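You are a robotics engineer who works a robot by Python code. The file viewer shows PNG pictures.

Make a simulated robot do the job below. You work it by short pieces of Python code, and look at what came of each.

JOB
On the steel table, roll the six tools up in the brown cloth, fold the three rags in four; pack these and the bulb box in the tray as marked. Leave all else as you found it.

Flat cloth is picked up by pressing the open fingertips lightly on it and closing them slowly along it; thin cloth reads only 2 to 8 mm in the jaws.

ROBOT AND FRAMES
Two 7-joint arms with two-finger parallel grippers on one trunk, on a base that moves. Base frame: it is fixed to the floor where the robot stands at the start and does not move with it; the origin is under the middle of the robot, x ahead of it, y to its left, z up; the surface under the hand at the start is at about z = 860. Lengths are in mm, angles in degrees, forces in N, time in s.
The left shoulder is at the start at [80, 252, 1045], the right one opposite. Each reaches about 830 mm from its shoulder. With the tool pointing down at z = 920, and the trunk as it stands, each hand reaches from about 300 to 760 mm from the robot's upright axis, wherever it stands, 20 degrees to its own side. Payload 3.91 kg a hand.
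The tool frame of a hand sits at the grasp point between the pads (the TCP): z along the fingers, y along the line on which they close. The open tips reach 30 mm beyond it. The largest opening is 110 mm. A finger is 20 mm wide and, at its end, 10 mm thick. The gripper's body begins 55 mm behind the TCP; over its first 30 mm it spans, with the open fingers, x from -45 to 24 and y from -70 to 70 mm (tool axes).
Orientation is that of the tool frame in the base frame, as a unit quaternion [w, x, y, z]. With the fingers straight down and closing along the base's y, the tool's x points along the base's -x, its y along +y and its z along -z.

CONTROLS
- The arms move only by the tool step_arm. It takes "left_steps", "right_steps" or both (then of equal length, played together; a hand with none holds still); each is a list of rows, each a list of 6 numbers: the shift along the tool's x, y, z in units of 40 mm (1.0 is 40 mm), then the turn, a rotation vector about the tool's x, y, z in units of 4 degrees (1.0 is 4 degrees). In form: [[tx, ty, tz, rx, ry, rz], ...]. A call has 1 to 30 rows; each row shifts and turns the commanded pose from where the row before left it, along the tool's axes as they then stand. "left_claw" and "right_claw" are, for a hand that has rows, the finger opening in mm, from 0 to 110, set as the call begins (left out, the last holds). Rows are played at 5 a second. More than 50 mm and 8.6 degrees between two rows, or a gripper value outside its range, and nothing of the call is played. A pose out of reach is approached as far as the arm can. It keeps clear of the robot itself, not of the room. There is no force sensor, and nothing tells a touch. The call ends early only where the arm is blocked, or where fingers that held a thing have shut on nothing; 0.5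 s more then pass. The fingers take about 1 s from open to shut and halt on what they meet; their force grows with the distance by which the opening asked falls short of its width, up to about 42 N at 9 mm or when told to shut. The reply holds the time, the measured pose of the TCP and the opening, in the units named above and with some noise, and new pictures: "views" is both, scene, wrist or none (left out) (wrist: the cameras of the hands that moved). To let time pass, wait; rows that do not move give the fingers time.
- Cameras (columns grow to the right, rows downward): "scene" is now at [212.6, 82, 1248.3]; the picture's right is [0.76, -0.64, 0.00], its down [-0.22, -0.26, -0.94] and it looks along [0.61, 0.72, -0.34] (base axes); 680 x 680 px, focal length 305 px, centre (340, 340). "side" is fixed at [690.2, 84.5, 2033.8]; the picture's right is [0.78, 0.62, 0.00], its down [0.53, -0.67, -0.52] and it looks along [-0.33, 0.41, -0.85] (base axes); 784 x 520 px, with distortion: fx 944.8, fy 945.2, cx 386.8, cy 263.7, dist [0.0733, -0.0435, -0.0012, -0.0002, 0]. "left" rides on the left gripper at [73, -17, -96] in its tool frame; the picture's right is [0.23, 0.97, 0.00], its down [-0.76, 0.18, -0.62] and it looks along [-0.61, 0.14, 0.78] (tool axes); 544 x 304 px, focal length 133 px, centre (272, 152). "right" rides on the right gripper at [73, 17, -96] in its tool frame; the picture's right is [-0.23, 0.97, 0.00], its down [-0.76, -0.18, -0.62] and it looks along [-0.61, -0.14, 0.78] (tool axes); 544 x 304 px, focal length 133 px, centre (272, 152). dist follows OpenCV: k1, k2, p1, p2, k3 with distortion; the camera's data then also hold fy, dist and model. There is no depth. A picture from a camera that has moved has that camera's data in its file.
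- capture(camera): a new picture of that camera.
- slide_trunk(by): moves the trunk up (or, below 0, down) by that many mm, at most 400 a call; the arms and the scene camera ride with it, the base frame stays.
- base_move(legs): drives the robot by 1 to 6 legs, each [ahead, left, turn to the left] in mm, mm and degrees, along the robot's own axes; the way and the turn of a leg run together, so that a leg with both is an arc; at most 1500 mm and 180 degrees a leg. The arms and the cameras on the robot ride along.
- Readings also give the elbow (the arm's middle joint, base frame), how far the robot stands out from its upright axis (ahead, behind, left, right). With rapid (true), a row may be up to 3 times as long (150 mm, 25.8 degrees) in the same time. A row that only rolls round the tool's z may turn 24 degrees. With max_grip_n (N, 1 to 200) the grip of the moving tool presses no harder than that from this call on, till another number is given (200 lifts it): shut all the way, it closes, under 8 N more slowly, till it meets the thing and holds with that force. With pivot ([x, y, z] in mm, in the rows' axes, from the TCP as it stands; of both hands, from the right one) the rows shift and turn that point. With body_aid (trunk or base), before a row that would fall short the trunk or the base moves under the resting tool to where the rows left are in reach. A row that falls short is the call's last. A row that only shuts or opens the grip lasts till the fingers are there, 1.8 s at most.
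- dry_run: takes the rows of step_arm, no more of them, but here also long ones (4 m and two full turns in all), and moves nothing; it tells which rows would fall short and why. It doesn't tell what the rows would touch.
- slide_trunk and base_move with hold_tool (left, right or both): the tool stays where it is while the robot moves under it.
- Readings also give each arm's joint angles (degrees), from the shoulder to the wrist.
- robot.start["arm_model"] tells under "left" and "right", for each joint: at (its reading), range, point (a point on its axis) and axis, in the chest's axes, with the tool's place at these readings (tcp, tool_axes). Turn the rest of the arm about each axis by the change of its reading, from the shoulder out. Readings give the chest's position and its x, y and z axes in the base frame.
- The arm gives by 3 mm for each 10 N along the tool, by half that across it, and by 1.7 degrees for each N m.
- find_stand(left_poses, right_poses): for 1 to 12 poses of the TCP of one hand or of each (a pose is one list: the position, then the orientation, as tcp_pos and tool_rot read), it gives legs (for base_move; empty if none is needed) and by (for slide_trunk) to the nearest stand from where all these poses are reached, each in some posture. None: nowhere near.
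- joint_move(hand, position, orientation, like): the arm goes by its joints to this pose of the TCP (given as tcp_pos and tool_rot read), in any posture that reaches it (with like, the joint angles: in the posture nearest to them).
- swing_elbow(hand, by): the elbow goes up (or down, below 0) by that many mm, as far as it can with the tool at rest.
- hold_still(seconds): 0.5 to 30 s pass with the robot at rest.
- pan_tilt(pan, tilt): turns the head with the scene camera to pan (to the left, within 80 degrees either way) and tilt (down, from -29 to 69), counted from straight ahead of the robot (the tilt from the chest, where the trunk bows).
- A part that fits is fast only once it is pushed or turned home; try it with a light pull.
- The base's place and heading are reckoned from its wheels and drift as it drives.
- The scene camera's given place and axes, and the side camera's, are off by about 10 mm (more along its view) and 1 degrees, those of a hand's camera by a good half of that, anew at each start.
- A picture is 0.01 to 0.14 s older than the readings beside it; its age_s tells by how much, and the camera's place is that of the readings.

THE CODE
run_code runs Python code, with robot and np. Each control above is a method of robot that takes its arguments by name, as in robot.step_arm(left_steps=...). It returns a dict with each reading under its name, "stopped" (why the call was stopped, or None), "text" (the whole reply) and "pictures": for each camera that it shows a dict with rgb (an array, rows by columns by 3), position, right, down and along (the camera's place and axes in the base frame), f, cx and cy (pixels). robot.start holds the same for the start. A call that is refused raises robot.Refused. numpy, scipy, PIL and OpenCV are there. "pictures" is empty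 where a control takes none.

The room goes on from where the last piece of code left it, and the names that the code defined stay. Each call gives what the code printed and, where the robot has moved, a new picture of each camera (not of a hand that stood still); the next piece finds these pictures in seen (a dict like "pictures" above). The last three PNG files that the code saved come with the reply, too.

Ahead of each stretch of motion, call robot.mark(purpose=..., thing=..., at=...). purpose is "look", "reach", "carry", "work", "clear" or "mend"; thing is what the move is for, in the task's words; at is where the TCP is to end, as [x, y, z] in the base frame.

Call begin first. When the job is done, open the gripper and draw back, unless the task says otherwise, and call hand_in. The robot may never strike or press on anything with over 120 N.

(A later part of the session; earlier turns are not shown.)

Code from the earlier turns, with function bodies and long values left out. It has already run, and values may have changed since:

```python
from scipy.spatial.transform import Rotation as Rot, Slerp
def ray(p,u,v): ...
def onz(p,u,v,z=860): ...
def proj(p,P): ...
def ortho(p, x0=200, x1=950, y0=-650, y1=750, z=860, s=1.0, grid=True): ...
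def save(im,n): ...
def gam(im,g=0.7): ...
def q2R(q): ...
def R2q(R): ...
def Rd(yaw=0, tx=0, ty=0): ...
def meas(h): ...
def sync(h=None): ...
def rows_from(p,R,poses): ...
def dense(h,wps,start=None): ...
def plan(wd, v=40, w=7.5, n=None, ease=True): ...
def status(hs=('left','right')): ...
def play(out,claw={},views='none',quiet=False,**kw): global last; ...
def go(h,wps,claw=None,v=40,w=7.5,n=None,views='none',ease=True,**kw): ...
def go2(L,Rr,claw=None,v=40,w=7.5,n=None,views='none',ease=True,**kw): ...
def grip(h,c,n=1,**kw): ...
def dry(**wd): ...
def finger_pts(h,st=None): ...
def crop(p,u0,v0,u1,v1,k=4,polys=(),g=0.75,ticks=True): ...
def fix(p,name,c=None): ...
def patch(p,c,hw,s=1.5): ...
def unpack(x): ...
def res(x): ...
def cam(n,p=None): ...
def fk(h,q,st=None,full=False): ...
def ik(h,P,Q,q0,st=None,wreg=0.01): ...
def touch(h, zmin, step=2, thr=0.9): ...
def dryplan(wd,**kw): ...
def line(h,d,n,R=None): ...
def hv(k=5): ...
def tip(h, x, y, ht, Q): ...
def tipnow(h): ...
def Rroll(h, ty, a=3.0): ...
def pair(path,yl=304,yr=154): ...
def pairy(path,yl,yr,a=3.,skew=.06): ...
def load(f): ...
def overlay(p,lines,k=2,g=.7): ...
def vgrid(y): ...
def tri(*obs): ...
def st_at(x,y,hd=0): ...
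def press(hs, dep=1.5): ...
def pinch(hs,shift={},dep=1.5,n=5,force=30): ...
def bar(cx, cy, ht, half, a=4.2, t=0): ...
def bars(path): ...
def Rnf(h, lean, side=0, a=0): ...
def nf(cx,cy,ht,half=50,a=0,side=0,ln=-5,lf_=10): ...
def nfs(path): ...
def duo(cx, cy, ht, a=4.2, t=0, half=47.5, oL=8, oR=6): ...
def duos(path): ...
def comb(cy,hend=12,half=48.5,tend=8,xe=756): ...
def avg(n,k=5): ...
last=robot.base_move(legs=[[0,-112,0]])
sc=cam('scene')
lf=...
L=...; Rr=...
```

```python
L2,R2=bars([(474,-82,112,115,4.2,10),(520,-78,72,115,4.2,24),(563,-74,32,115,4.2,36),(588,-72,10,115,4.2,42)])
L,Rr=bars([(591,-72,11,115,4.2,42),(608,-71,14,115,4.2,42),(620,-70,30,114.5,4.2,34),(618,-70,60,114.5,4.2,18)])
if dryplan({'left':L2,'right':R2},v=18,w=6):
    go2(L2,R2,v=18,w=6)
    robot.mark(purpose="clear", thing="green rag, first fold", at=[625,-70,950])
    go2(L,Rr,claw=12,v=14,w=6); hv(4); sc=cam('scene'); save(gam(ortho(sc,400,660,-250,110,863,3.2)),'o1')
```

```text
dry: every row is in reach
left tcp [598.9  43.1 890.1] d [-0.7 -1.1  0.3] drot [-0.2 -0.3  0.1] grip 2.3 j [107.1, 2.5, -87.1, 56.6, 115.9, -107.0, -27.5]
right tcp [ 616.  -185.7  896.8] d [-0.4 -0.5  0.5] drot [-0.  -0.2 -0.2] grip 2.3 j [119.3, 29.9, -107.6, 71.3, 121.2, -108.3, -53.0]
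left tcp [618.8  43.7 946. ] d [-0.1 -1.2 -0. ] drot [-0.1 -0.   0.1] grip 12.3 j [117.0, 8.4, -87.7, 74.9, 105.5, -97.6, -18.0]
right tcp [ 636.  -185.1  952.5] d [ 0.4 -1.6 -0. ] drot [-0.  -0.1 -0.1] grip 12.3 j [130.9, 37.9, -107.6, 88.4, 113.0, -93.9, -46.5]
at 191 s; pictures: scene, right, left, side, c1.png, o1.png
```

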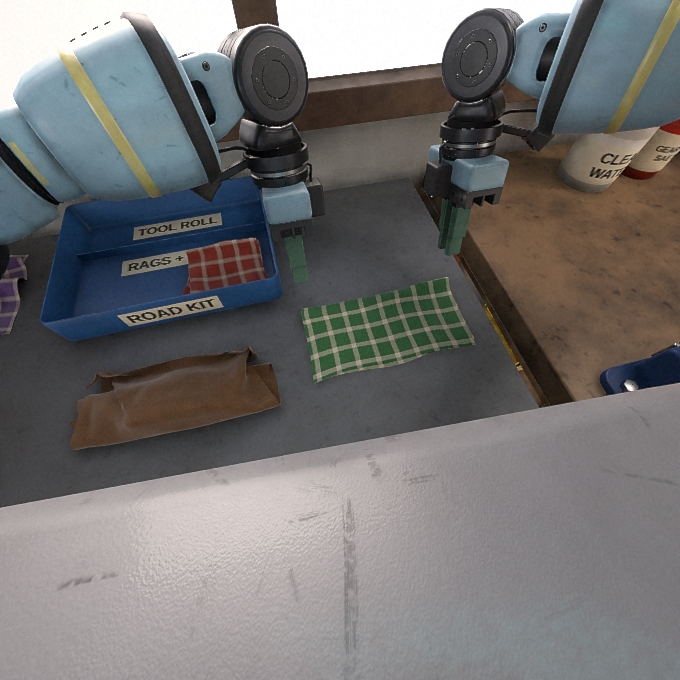

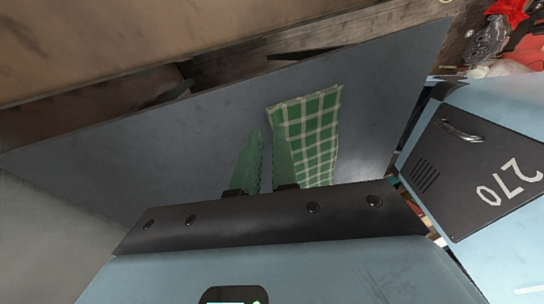

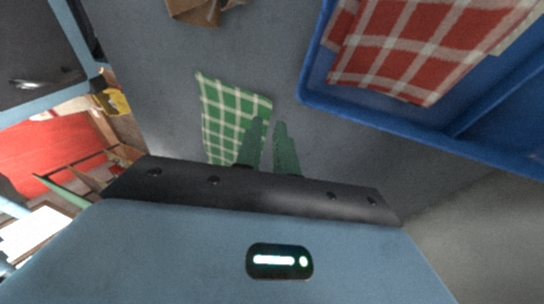

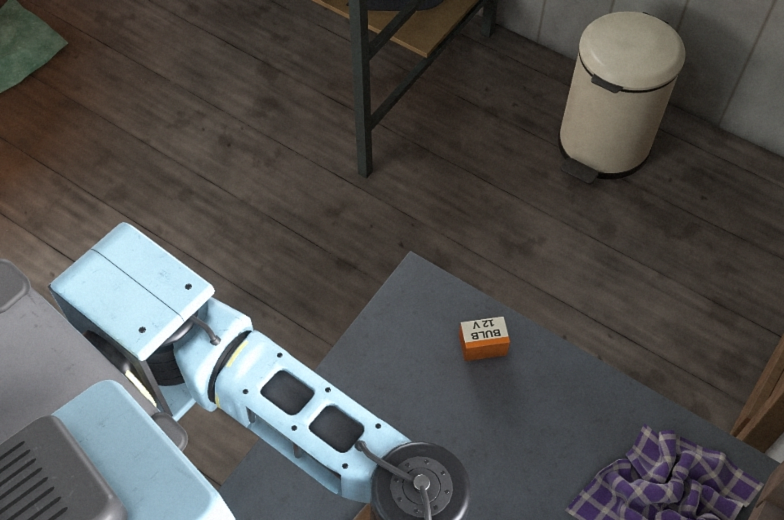

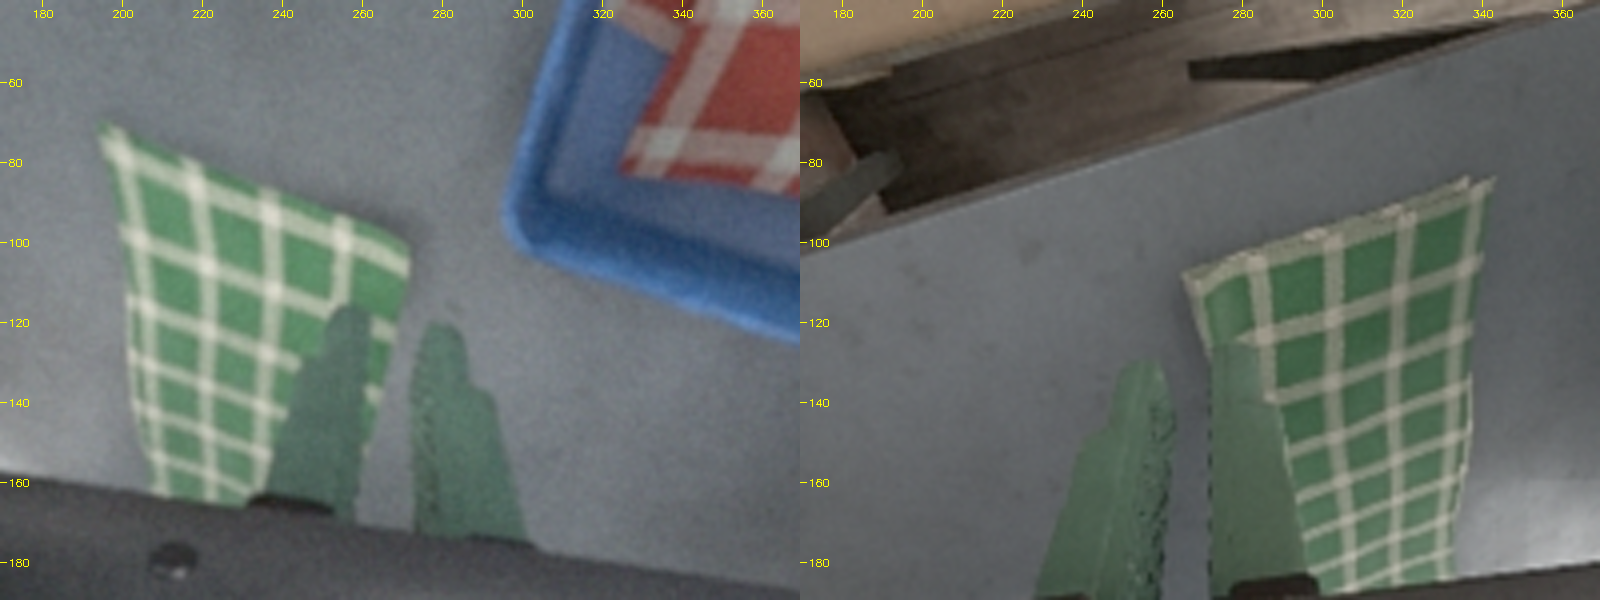

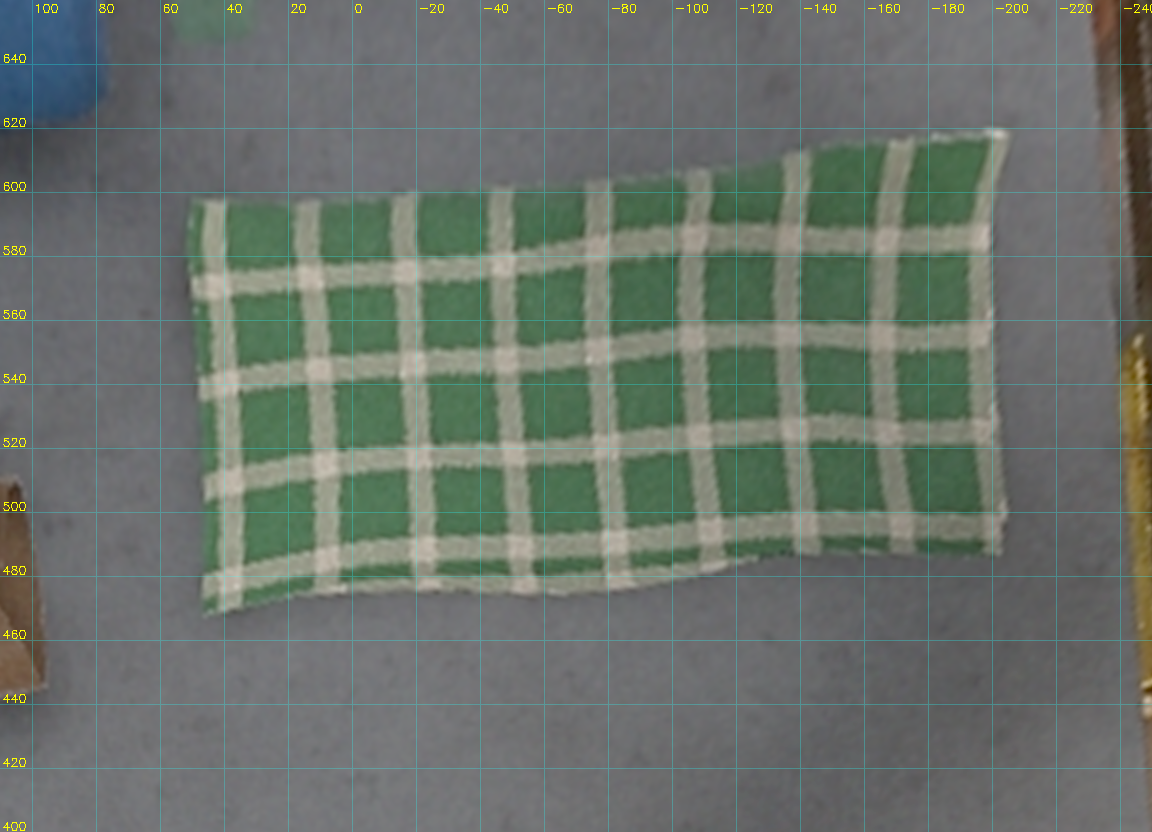

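```python
robot.mark(purpose="reach", thing="green rag, second fold line", at=[541,-76,890])
l1,r1_=duo(541.5,-76.5,22,-87,0,47.5,9,5)
L=[tip('left',625,10,62,Rot.from_euler('y',14,degrees=True)*Rd(-134)),l1]
Rr=[tip('right',535,-160,62,Rd(48)),r1_]
if dryplan({'left':L,'right':Rr},v=35,w=8):
    go2(L,Rr,claw=32,v=35,w=8)
    rt=cam('right'); lf=cam('left')
    save(np.hstack([gam(ortho(lf,450,630,-215,75,859,2.8)),gam(ortho(rt,450,630,-215,75,866,2.8))]),'o1'); print(tipnow('left'),tipnow('right'))
```

```text
dry: every row is in reach
left tcp [593.4 -75.  909.1] d [-0.2 -1.2 -0. ] drot [ 0.   0.1 -0. ] grip 32.4 j [113.1, -9.1, -87.8, 66.4, 93.3, -92.6, -101.5]
right tcp [491.9 -80.  915.7] d [ 0.4 -0.9 -0.2] drot [-0.  -0.  -0.2] grip 32.4 j [138.0, 34.3, -114.4, 133.6, 88.2, -69.9, 94.2]
[588.68 -75.24  21.97] [494.53 -79.88  21.82]
at 194 s; pictures: scene, right, left, side, o1.png
```

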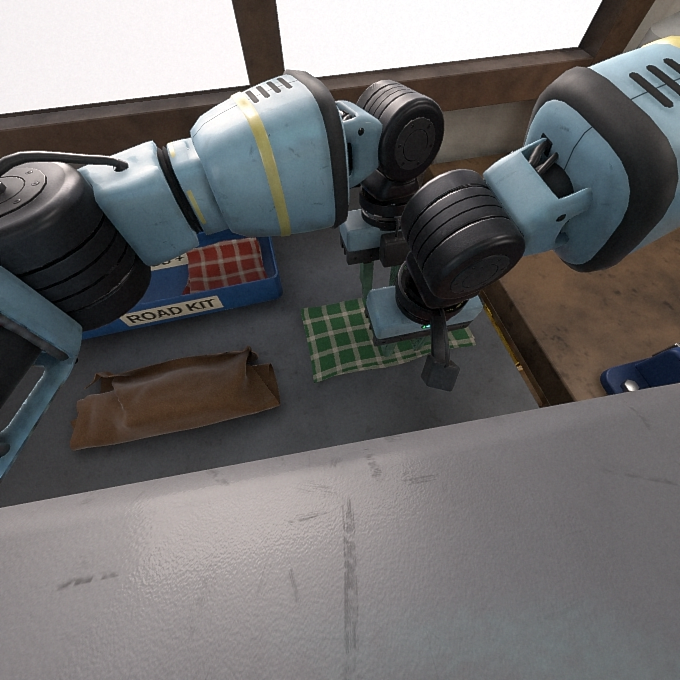

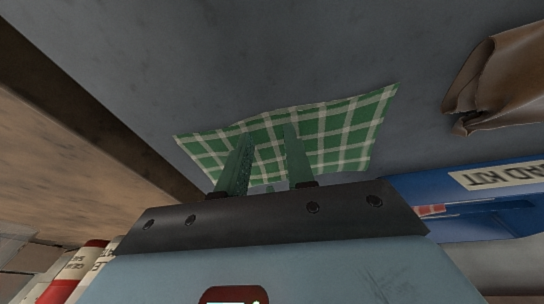

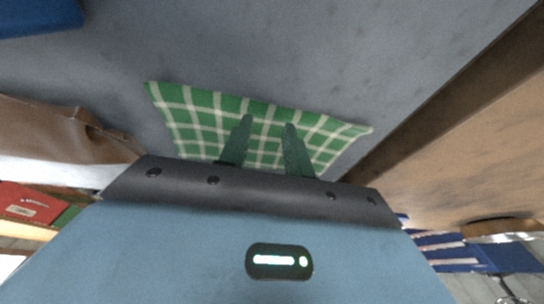

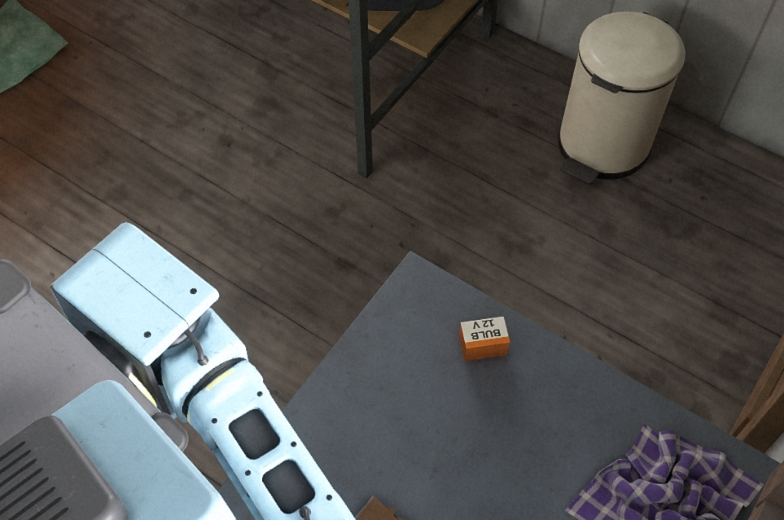

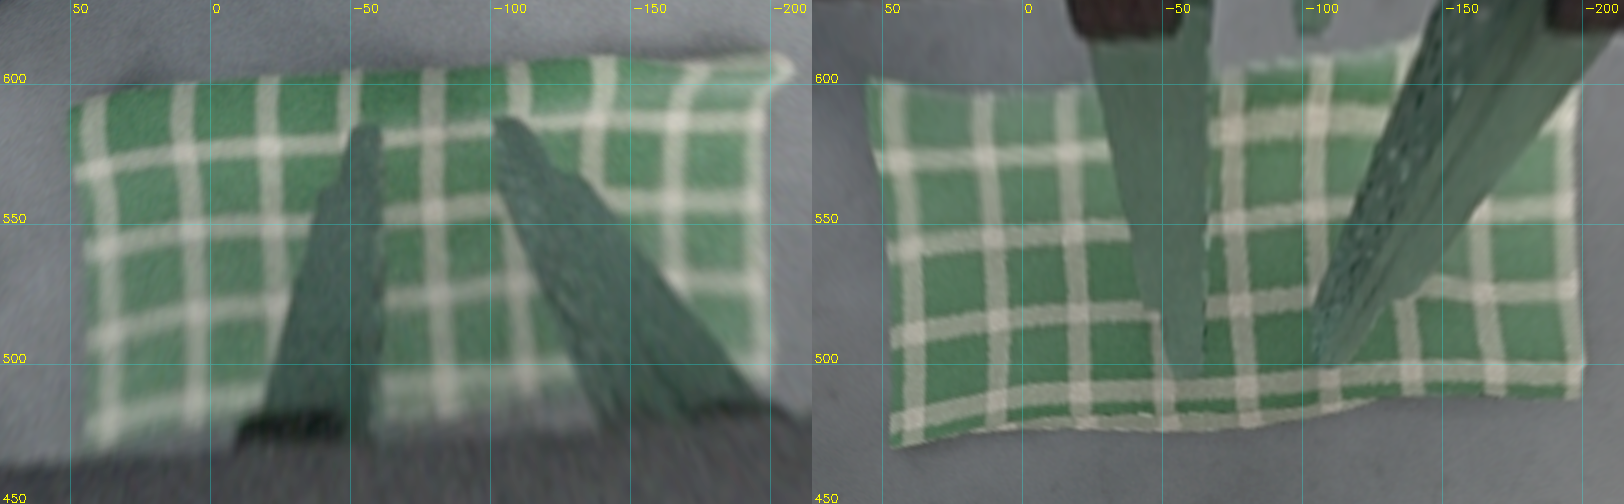

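```python
go2([tip('left',590.5,-75.3,0.5,duo(0,0,0,-87,0,47.5,9,5)[0][1])],[tip('right',494,-76.6,2,duo(0,0,0,-87,0,47.5,9,5)[1][1])],n=3)
touch(['left','right'],880,thr=1.0,step=2)
robot.mark(purpose="work", thing="green rag: second fold", at=[542,-76,960])
pinch(['left','right'],dep=1.8)
hv(4)
robot.mark(purpose="carry", thing="green rag, folded in four", at=[578,46,1040])
L,Rr=duos([(542,-76,45,-89,0,48.5,9,5),(543,-74,112,-85,0,49.5,9,5),(550,-55,148,-66,0,50,9,6),(560,-20,158,-40,0,50,9,7),(570,20,160,-15,0,50,8,8),(578,46,160,4.2,0,50,8,8)])
if min(last['left_grip_width'],last['right_grip_width'])>1.8 and dryplan({'left':L,'right':Rr},v=28,w=6):
    go2(L,Rr,v=28,w=6); rt=cam('right'); lf=cam('left'); save(np.hstack([crop(lf,170,40,370,190,4),crop(rt,170,40,370,190,4)]),'c2')
```

```text
left tcp [594.9 -76.3 888.1] d [-0.3 -1.2  0.5] drot [0.  0.1 0.1] grip 32.4 j [111.0, -9.6, -88.9, 65.0, 91.6, -91.1, -102.4]
right tcp [491.1 -77.7 896.8] d [-0.3 -1.   0.9] drot [-0.  -0.  -0.1] grip 32.4 j [135.5, 33.4, -115.7, 133.1, 84.8, -69.0, 95.6]
  z [('left', np.float64(885.6), np.float64(888.0)), ('right', np.float64(893.9), np.float64(896.6))]
left tcp [594.  -76.9 888. ] d [-1.2 -1.8  1.8] drot [ 0.2 -0.3 -0.3] grip 3.8 j [111.0, -9.7, -88.9, 65.2, 91.3, -91.2, -102.3]
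right tcp [491.3 -77.3 896.6] d [-0.1 -0.6  1.8] drot [-0.2 -0.2 -0.3] grip 2.9 j [135.3, 33.2, -115.6, 133.0, 84.6, -69.3, 96.0]
dry: every row is in reach
left tcp [ 573.6   97.6 1047.5] d [-0.4 -2.4  0.3] drot [-0.2 -0.1  0.1] grip 3.6 j [126.2, 26.1, -79.6, 106.7, 101.5, -92.9, -3.4]
right tcp [ 582.5   -8.5 1053.1] d [ 0.5 -0.5 -0.6] drot [0.3 0.2 0.3] grip 2.9 j [136.3, 26.7, -91.5, 103.8, 109.9, -84.7, -17.2]
at 205 s; pictures: scene, right, left, side, c1.png, c2.png
```

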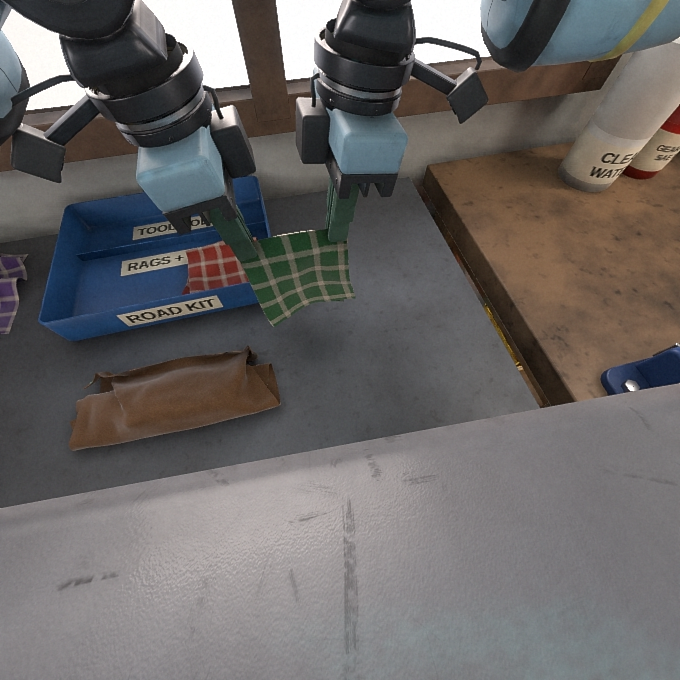

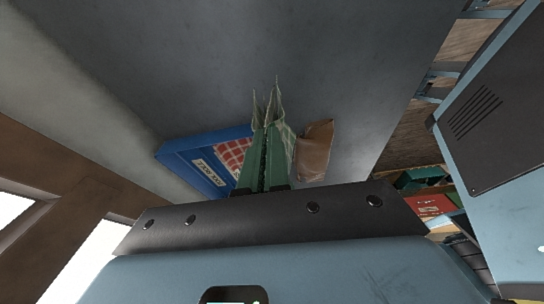

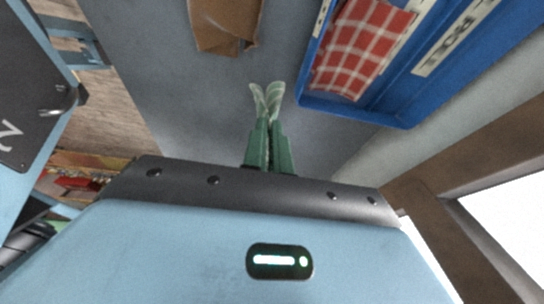

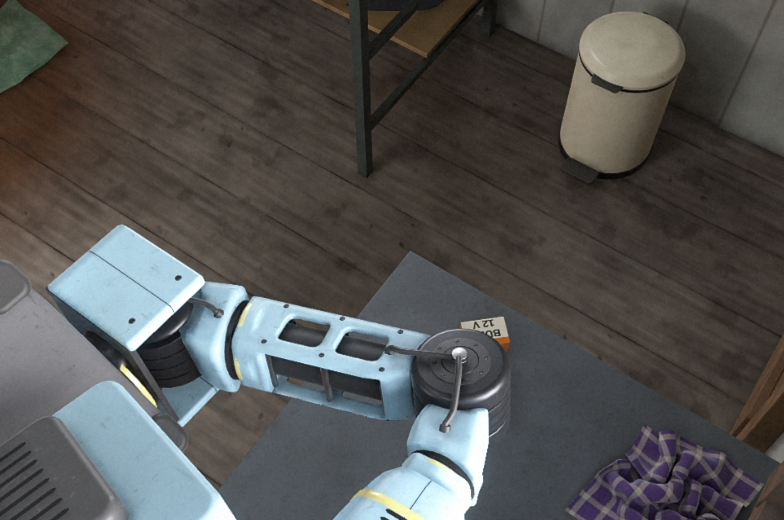

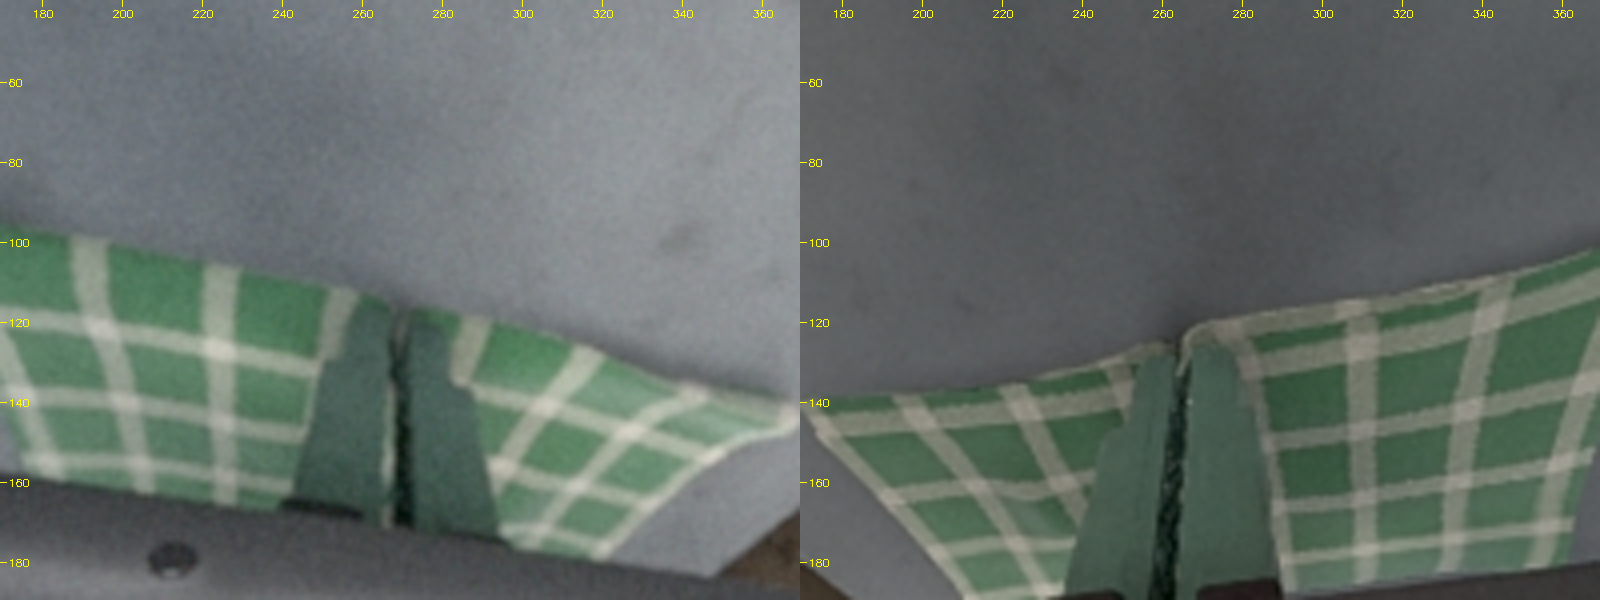

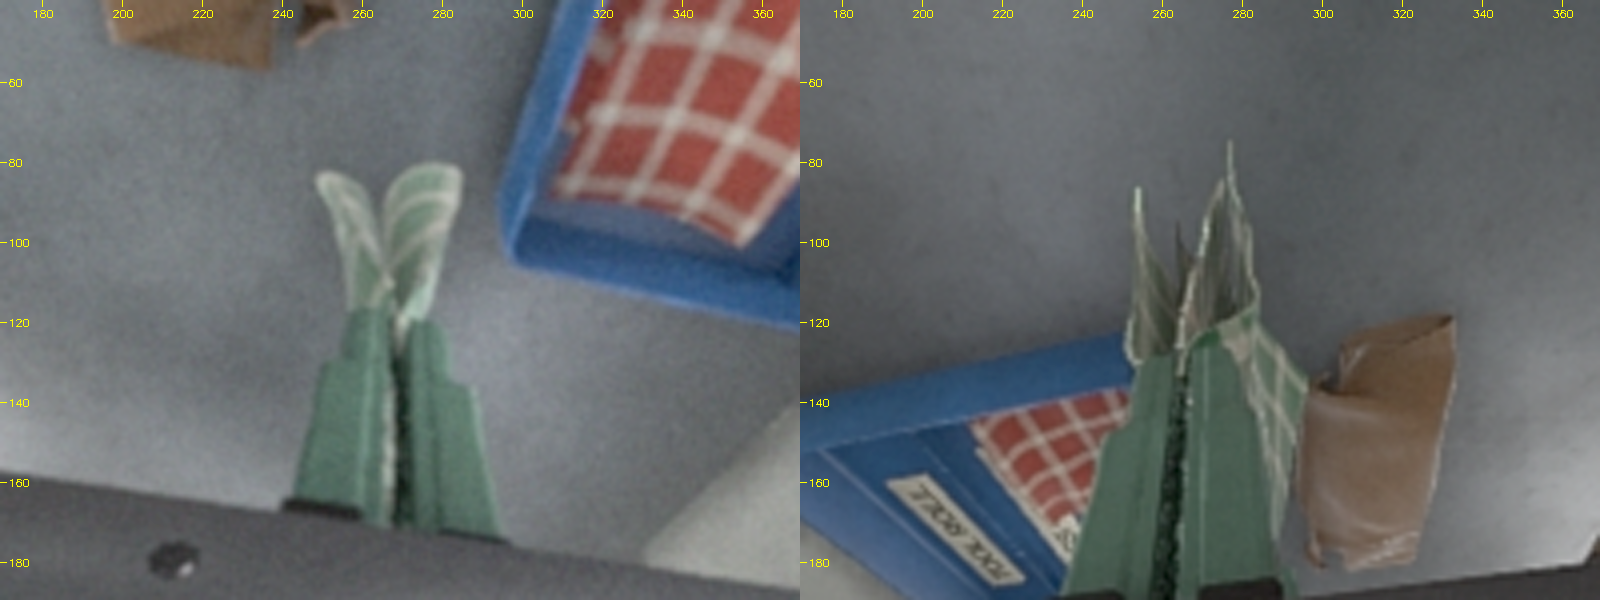

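```python
last=robot.base_move(legs=[[0,246,0]]); print(last['robot x, y, heading'],last.get('cut short')); sync()
sc=cam('scene'); save(np.hstack([gam(ortho(sc,560,900,40,440,915,2.2)),gam(ortho(sc,560,900,40,440,864,2.2))]),'o1')
print(tipnow('left'),tipnow('right'))
```

```text
[128.9, 288.1, 0.1] None
[574.41 333.88 160.1 ] [582.57 235.71 159.61]
at 209 s; pictures: scene, right, left, side, o1.png
```

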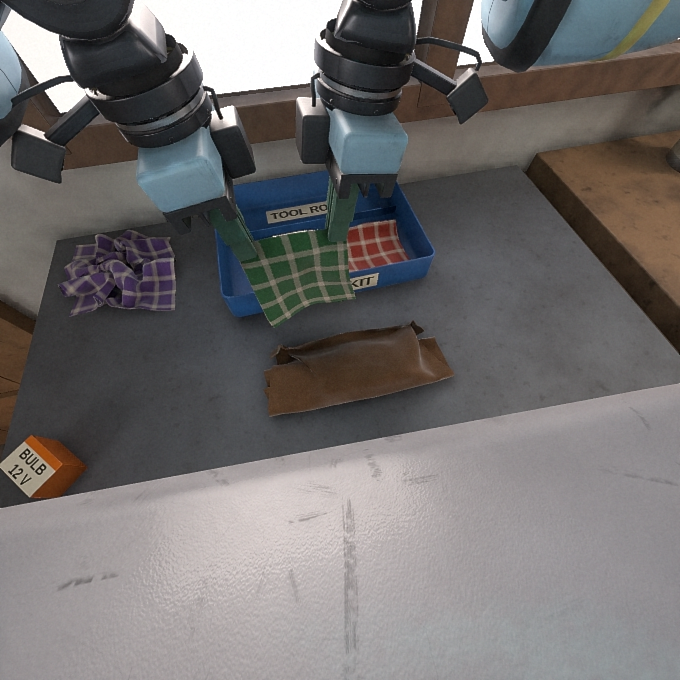

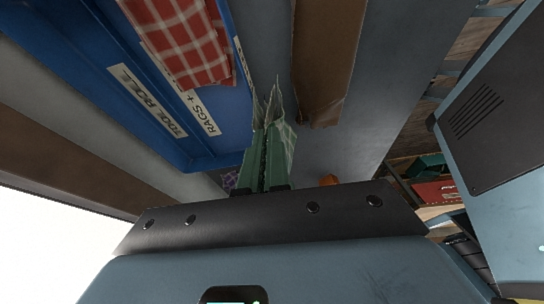

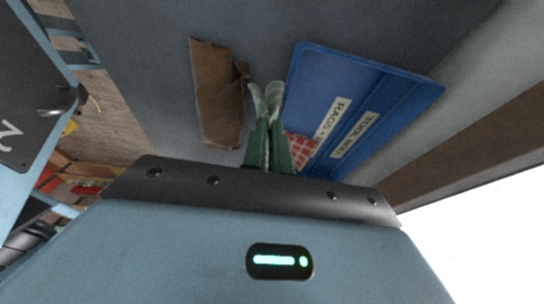

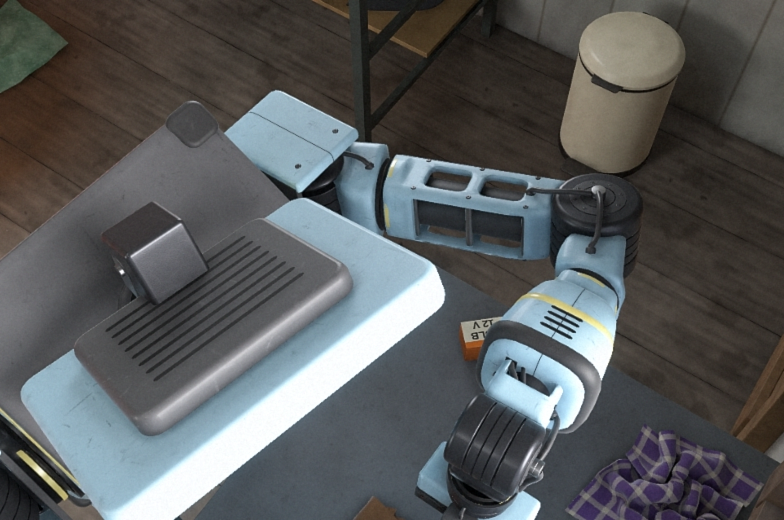

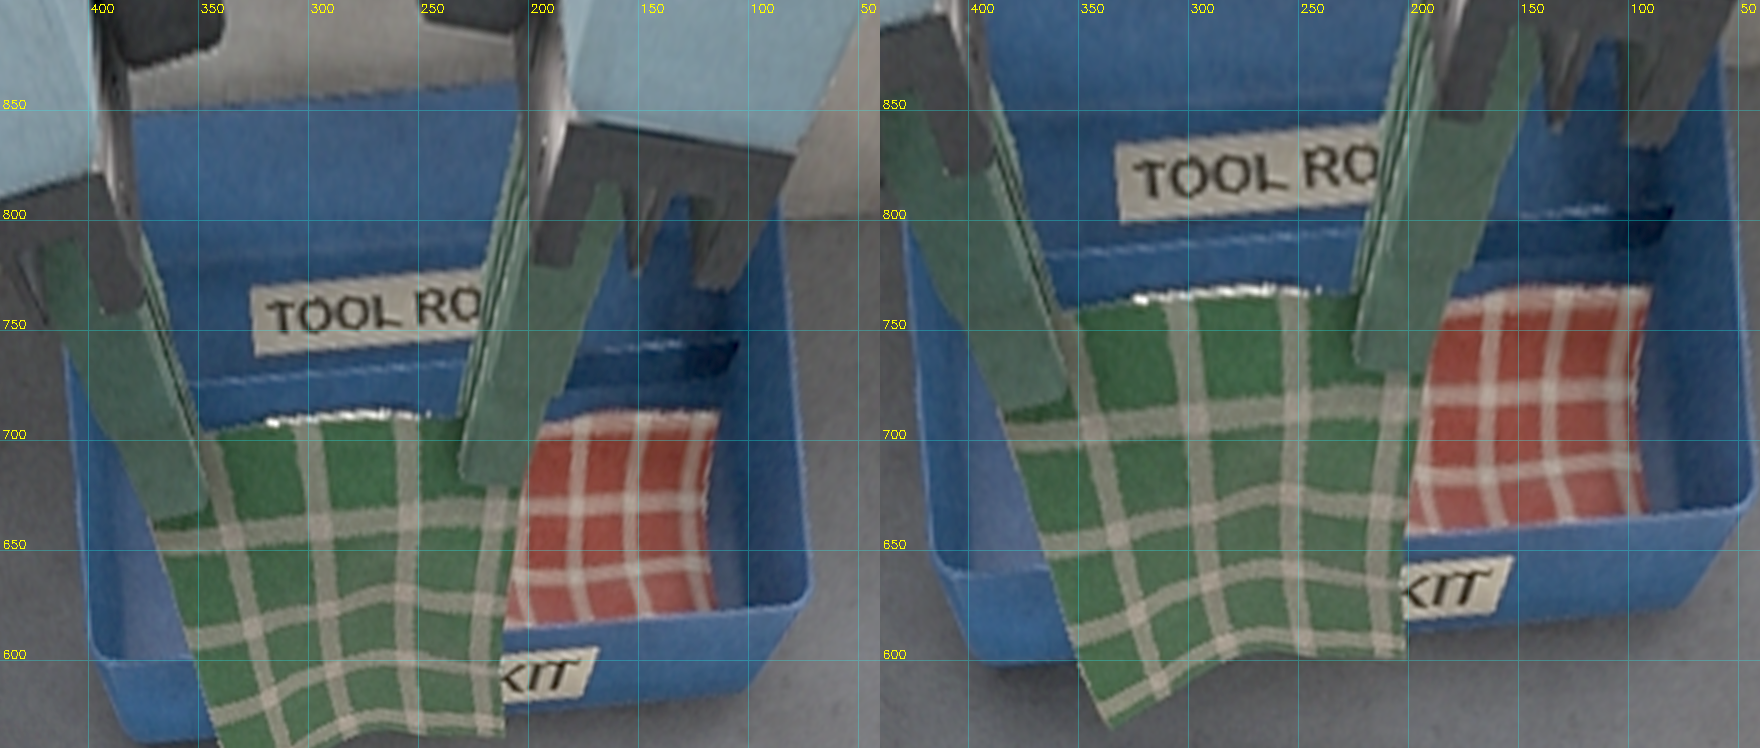

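```python
path=[(584,297,136),(630,302,110),(658,304,74),(682,304,42),(706,303,24),(741,303,12)]
L,Rr=duos([(x,y,h,4.2,0,49.5,8,8) for x,y,h in path])
if dryplan({'left':L,'right':Rr},v=19,w=5):
    go2(L,Rr,v=17,w=5); hv(4); save(crop(cam('scene'),210,180,410,310,7),'c2')
```

```text
dry: every row is in reach
left tcp [736.5 357.3 899.9] d [-0.6  0.8  0.7] drot [ 0.2 -0.  -0.1] grip 3.6 j [112.3, 16.4, -86.2, 68.1, 88.5, -83.6, -34.7]
right tcp [744.4 251.2 906.5] d [-0.5  1.7  0.8] drot [ 0.   0.1 -0.1] grip 2.9 j [118.9, 9.7, -97.3, 60.0, 100.2, -78.6, -44.9]
at 212 s; pictures: scene, right, left, side, c1.png, c2.png
```

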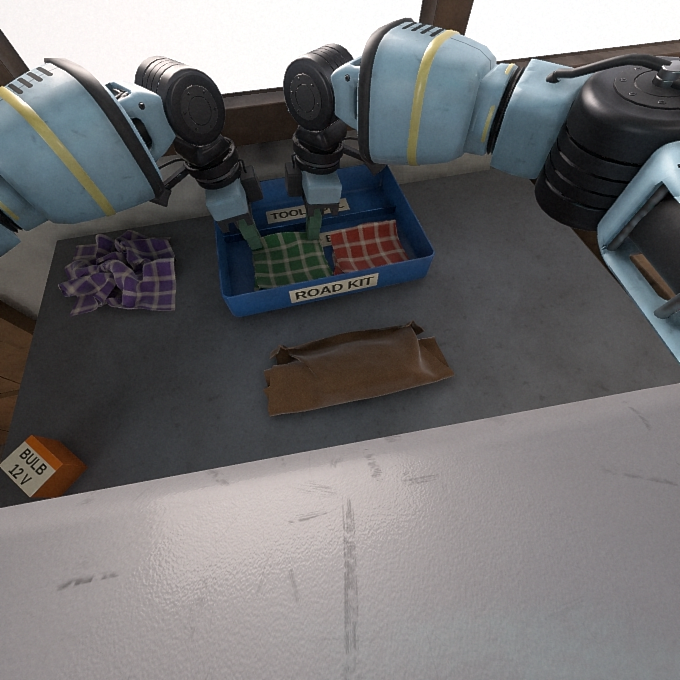

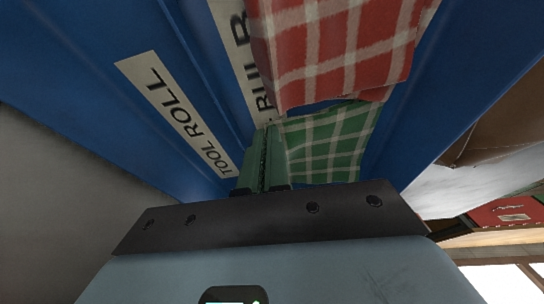

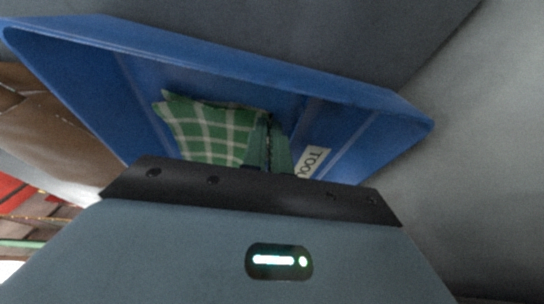

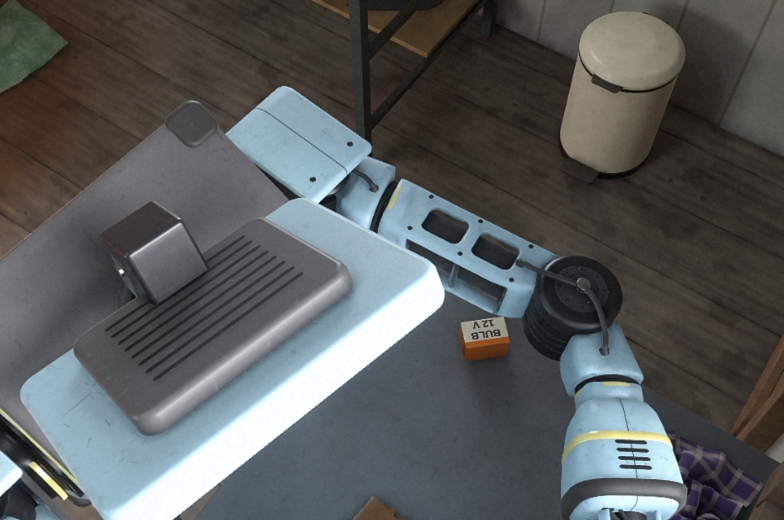

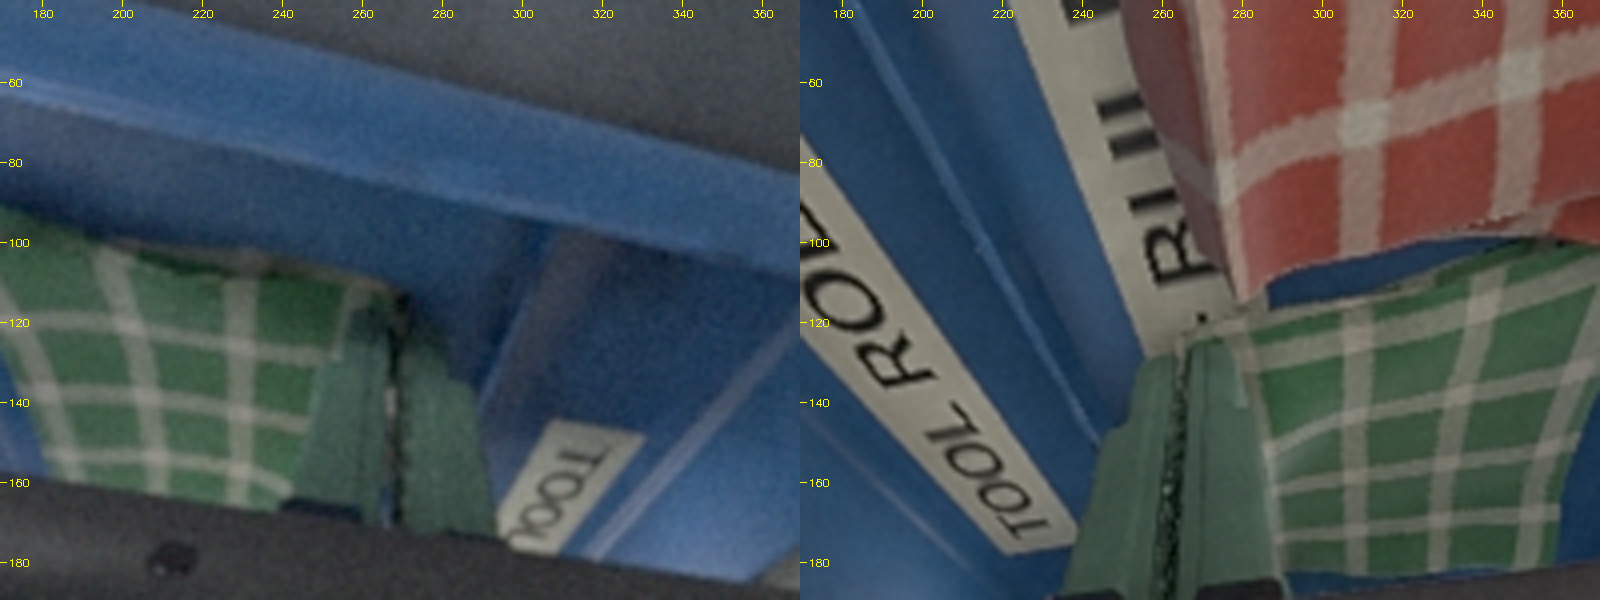

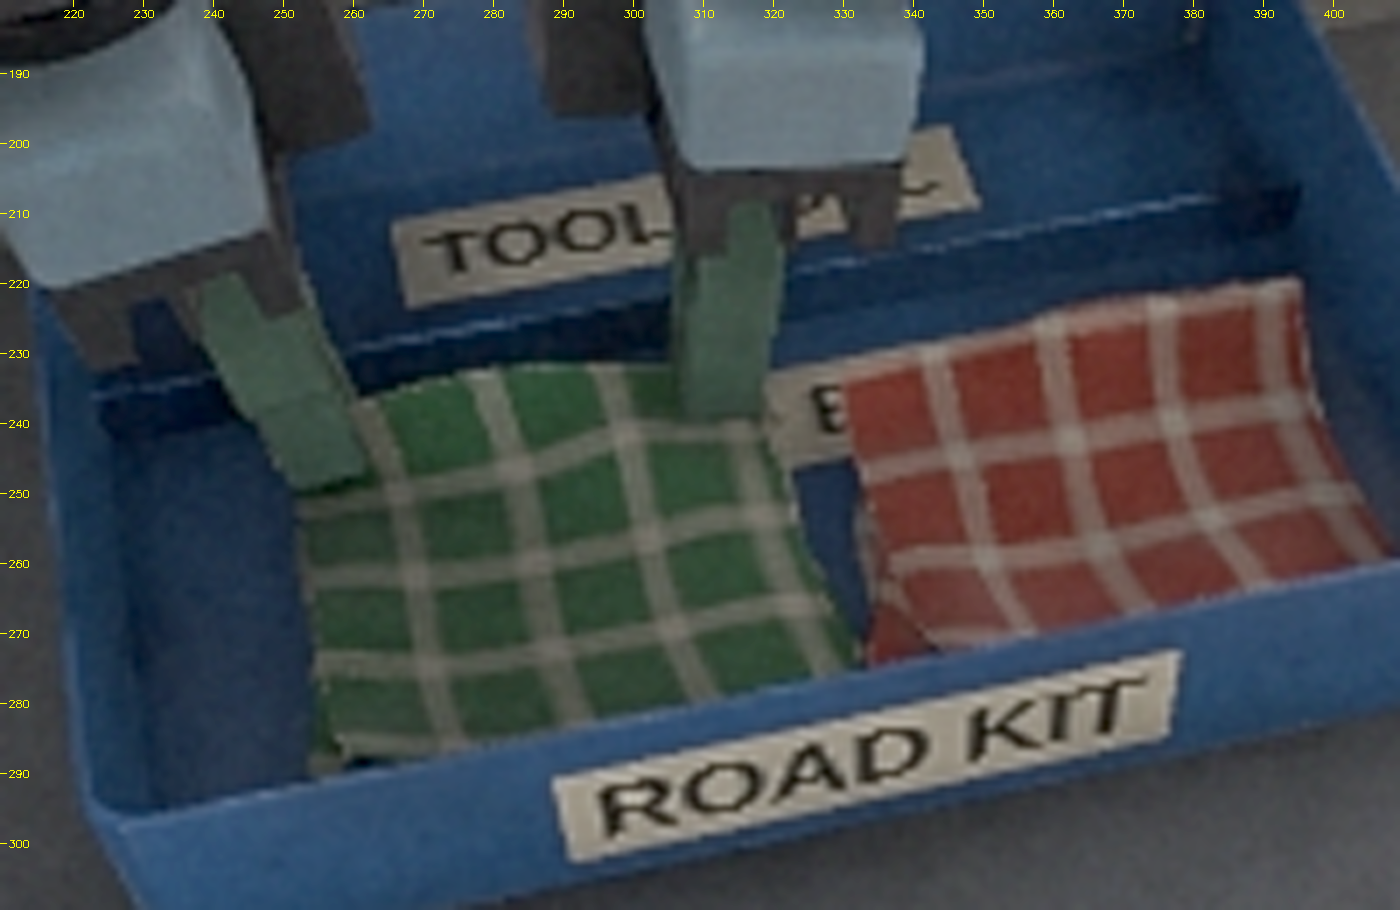

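```python
L,Rr=duos([(744,295,12,4.2,0,49.5,8,8)]); go2(L,Rr,n=2,quiet=True)
robot.mark(purpose="clear", thing="green rag in the tray", at=[690,300,985])
L,Rr=duos([(745,295,13,4.2,-1,49.5,8,8),(754,296,18,4.2,-7,49.5,8,8),(752,296,36,4.2,-11,50,8,8),(725,300,75,4.2,-8,58,8,8),(680,310,105,4.2,0,85,5,5)])
if dryplan({'left':L,'right':Rr},v=14,w=4):
    go2(L[:3],Rr[:3],claw=13,v=8,w=3); go2(L[3:],Rr[3:],v=28,w=5)
    sc=avg('scene'); lf=avg('left'); rt=avg('right')
    save(np.hstack([gam(ortho(sc,600,790,200,420,872,2.6),.6),gam(ortho(lf,600,790,200,420,866,2.6),.6),gam(ortho(rt,600,790,200,420,876,2.6),.6)]),'o1')
    save(np.hstack([gam(ortho(sc,600,850,460,720,870,3.2),.7),gam(ortho(cam('side'),600,850,460,720,870,3.2),.7)]),'o2')
```

```text
dry: every row is in reach
left tcp [741.9 349.4 923.1] d [-0.5 -0.2  0.4] drot [-0.1  0.1 -0. ] grip 12.7 j [115.5, 19.0, -88.4, 77.4, 81.7, -78.1, -27.7]
right tcp [750.1 243.2 929.6] d [-0.2  1.6  0.4] drot [-0.1  0.1  0.2] grip 12.7 j [122.9, 15.3, -99.4, 72.4, 93.2, -70.8, -37.9]
left tcp [672.7 397.2 992.8] d [-0.9 -0.2  0.4] drot [-0.   0.  -0.1] grip 12.7 j [122.1, 27.9, -85.0, 89.5, 95.4, -92.2, -23.8]
right tcp [686.2 223.1 999.5] d [-0.2  0.5  0.6] drot [-0.1 -0.2 -0.2] grip 12.7 j [130.4, 19.5, -96.3, 81.2, 104.1, -85.5, -33.2]
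at 217 s; pictures: scene, right, left, side, o1.png, o2.png
```

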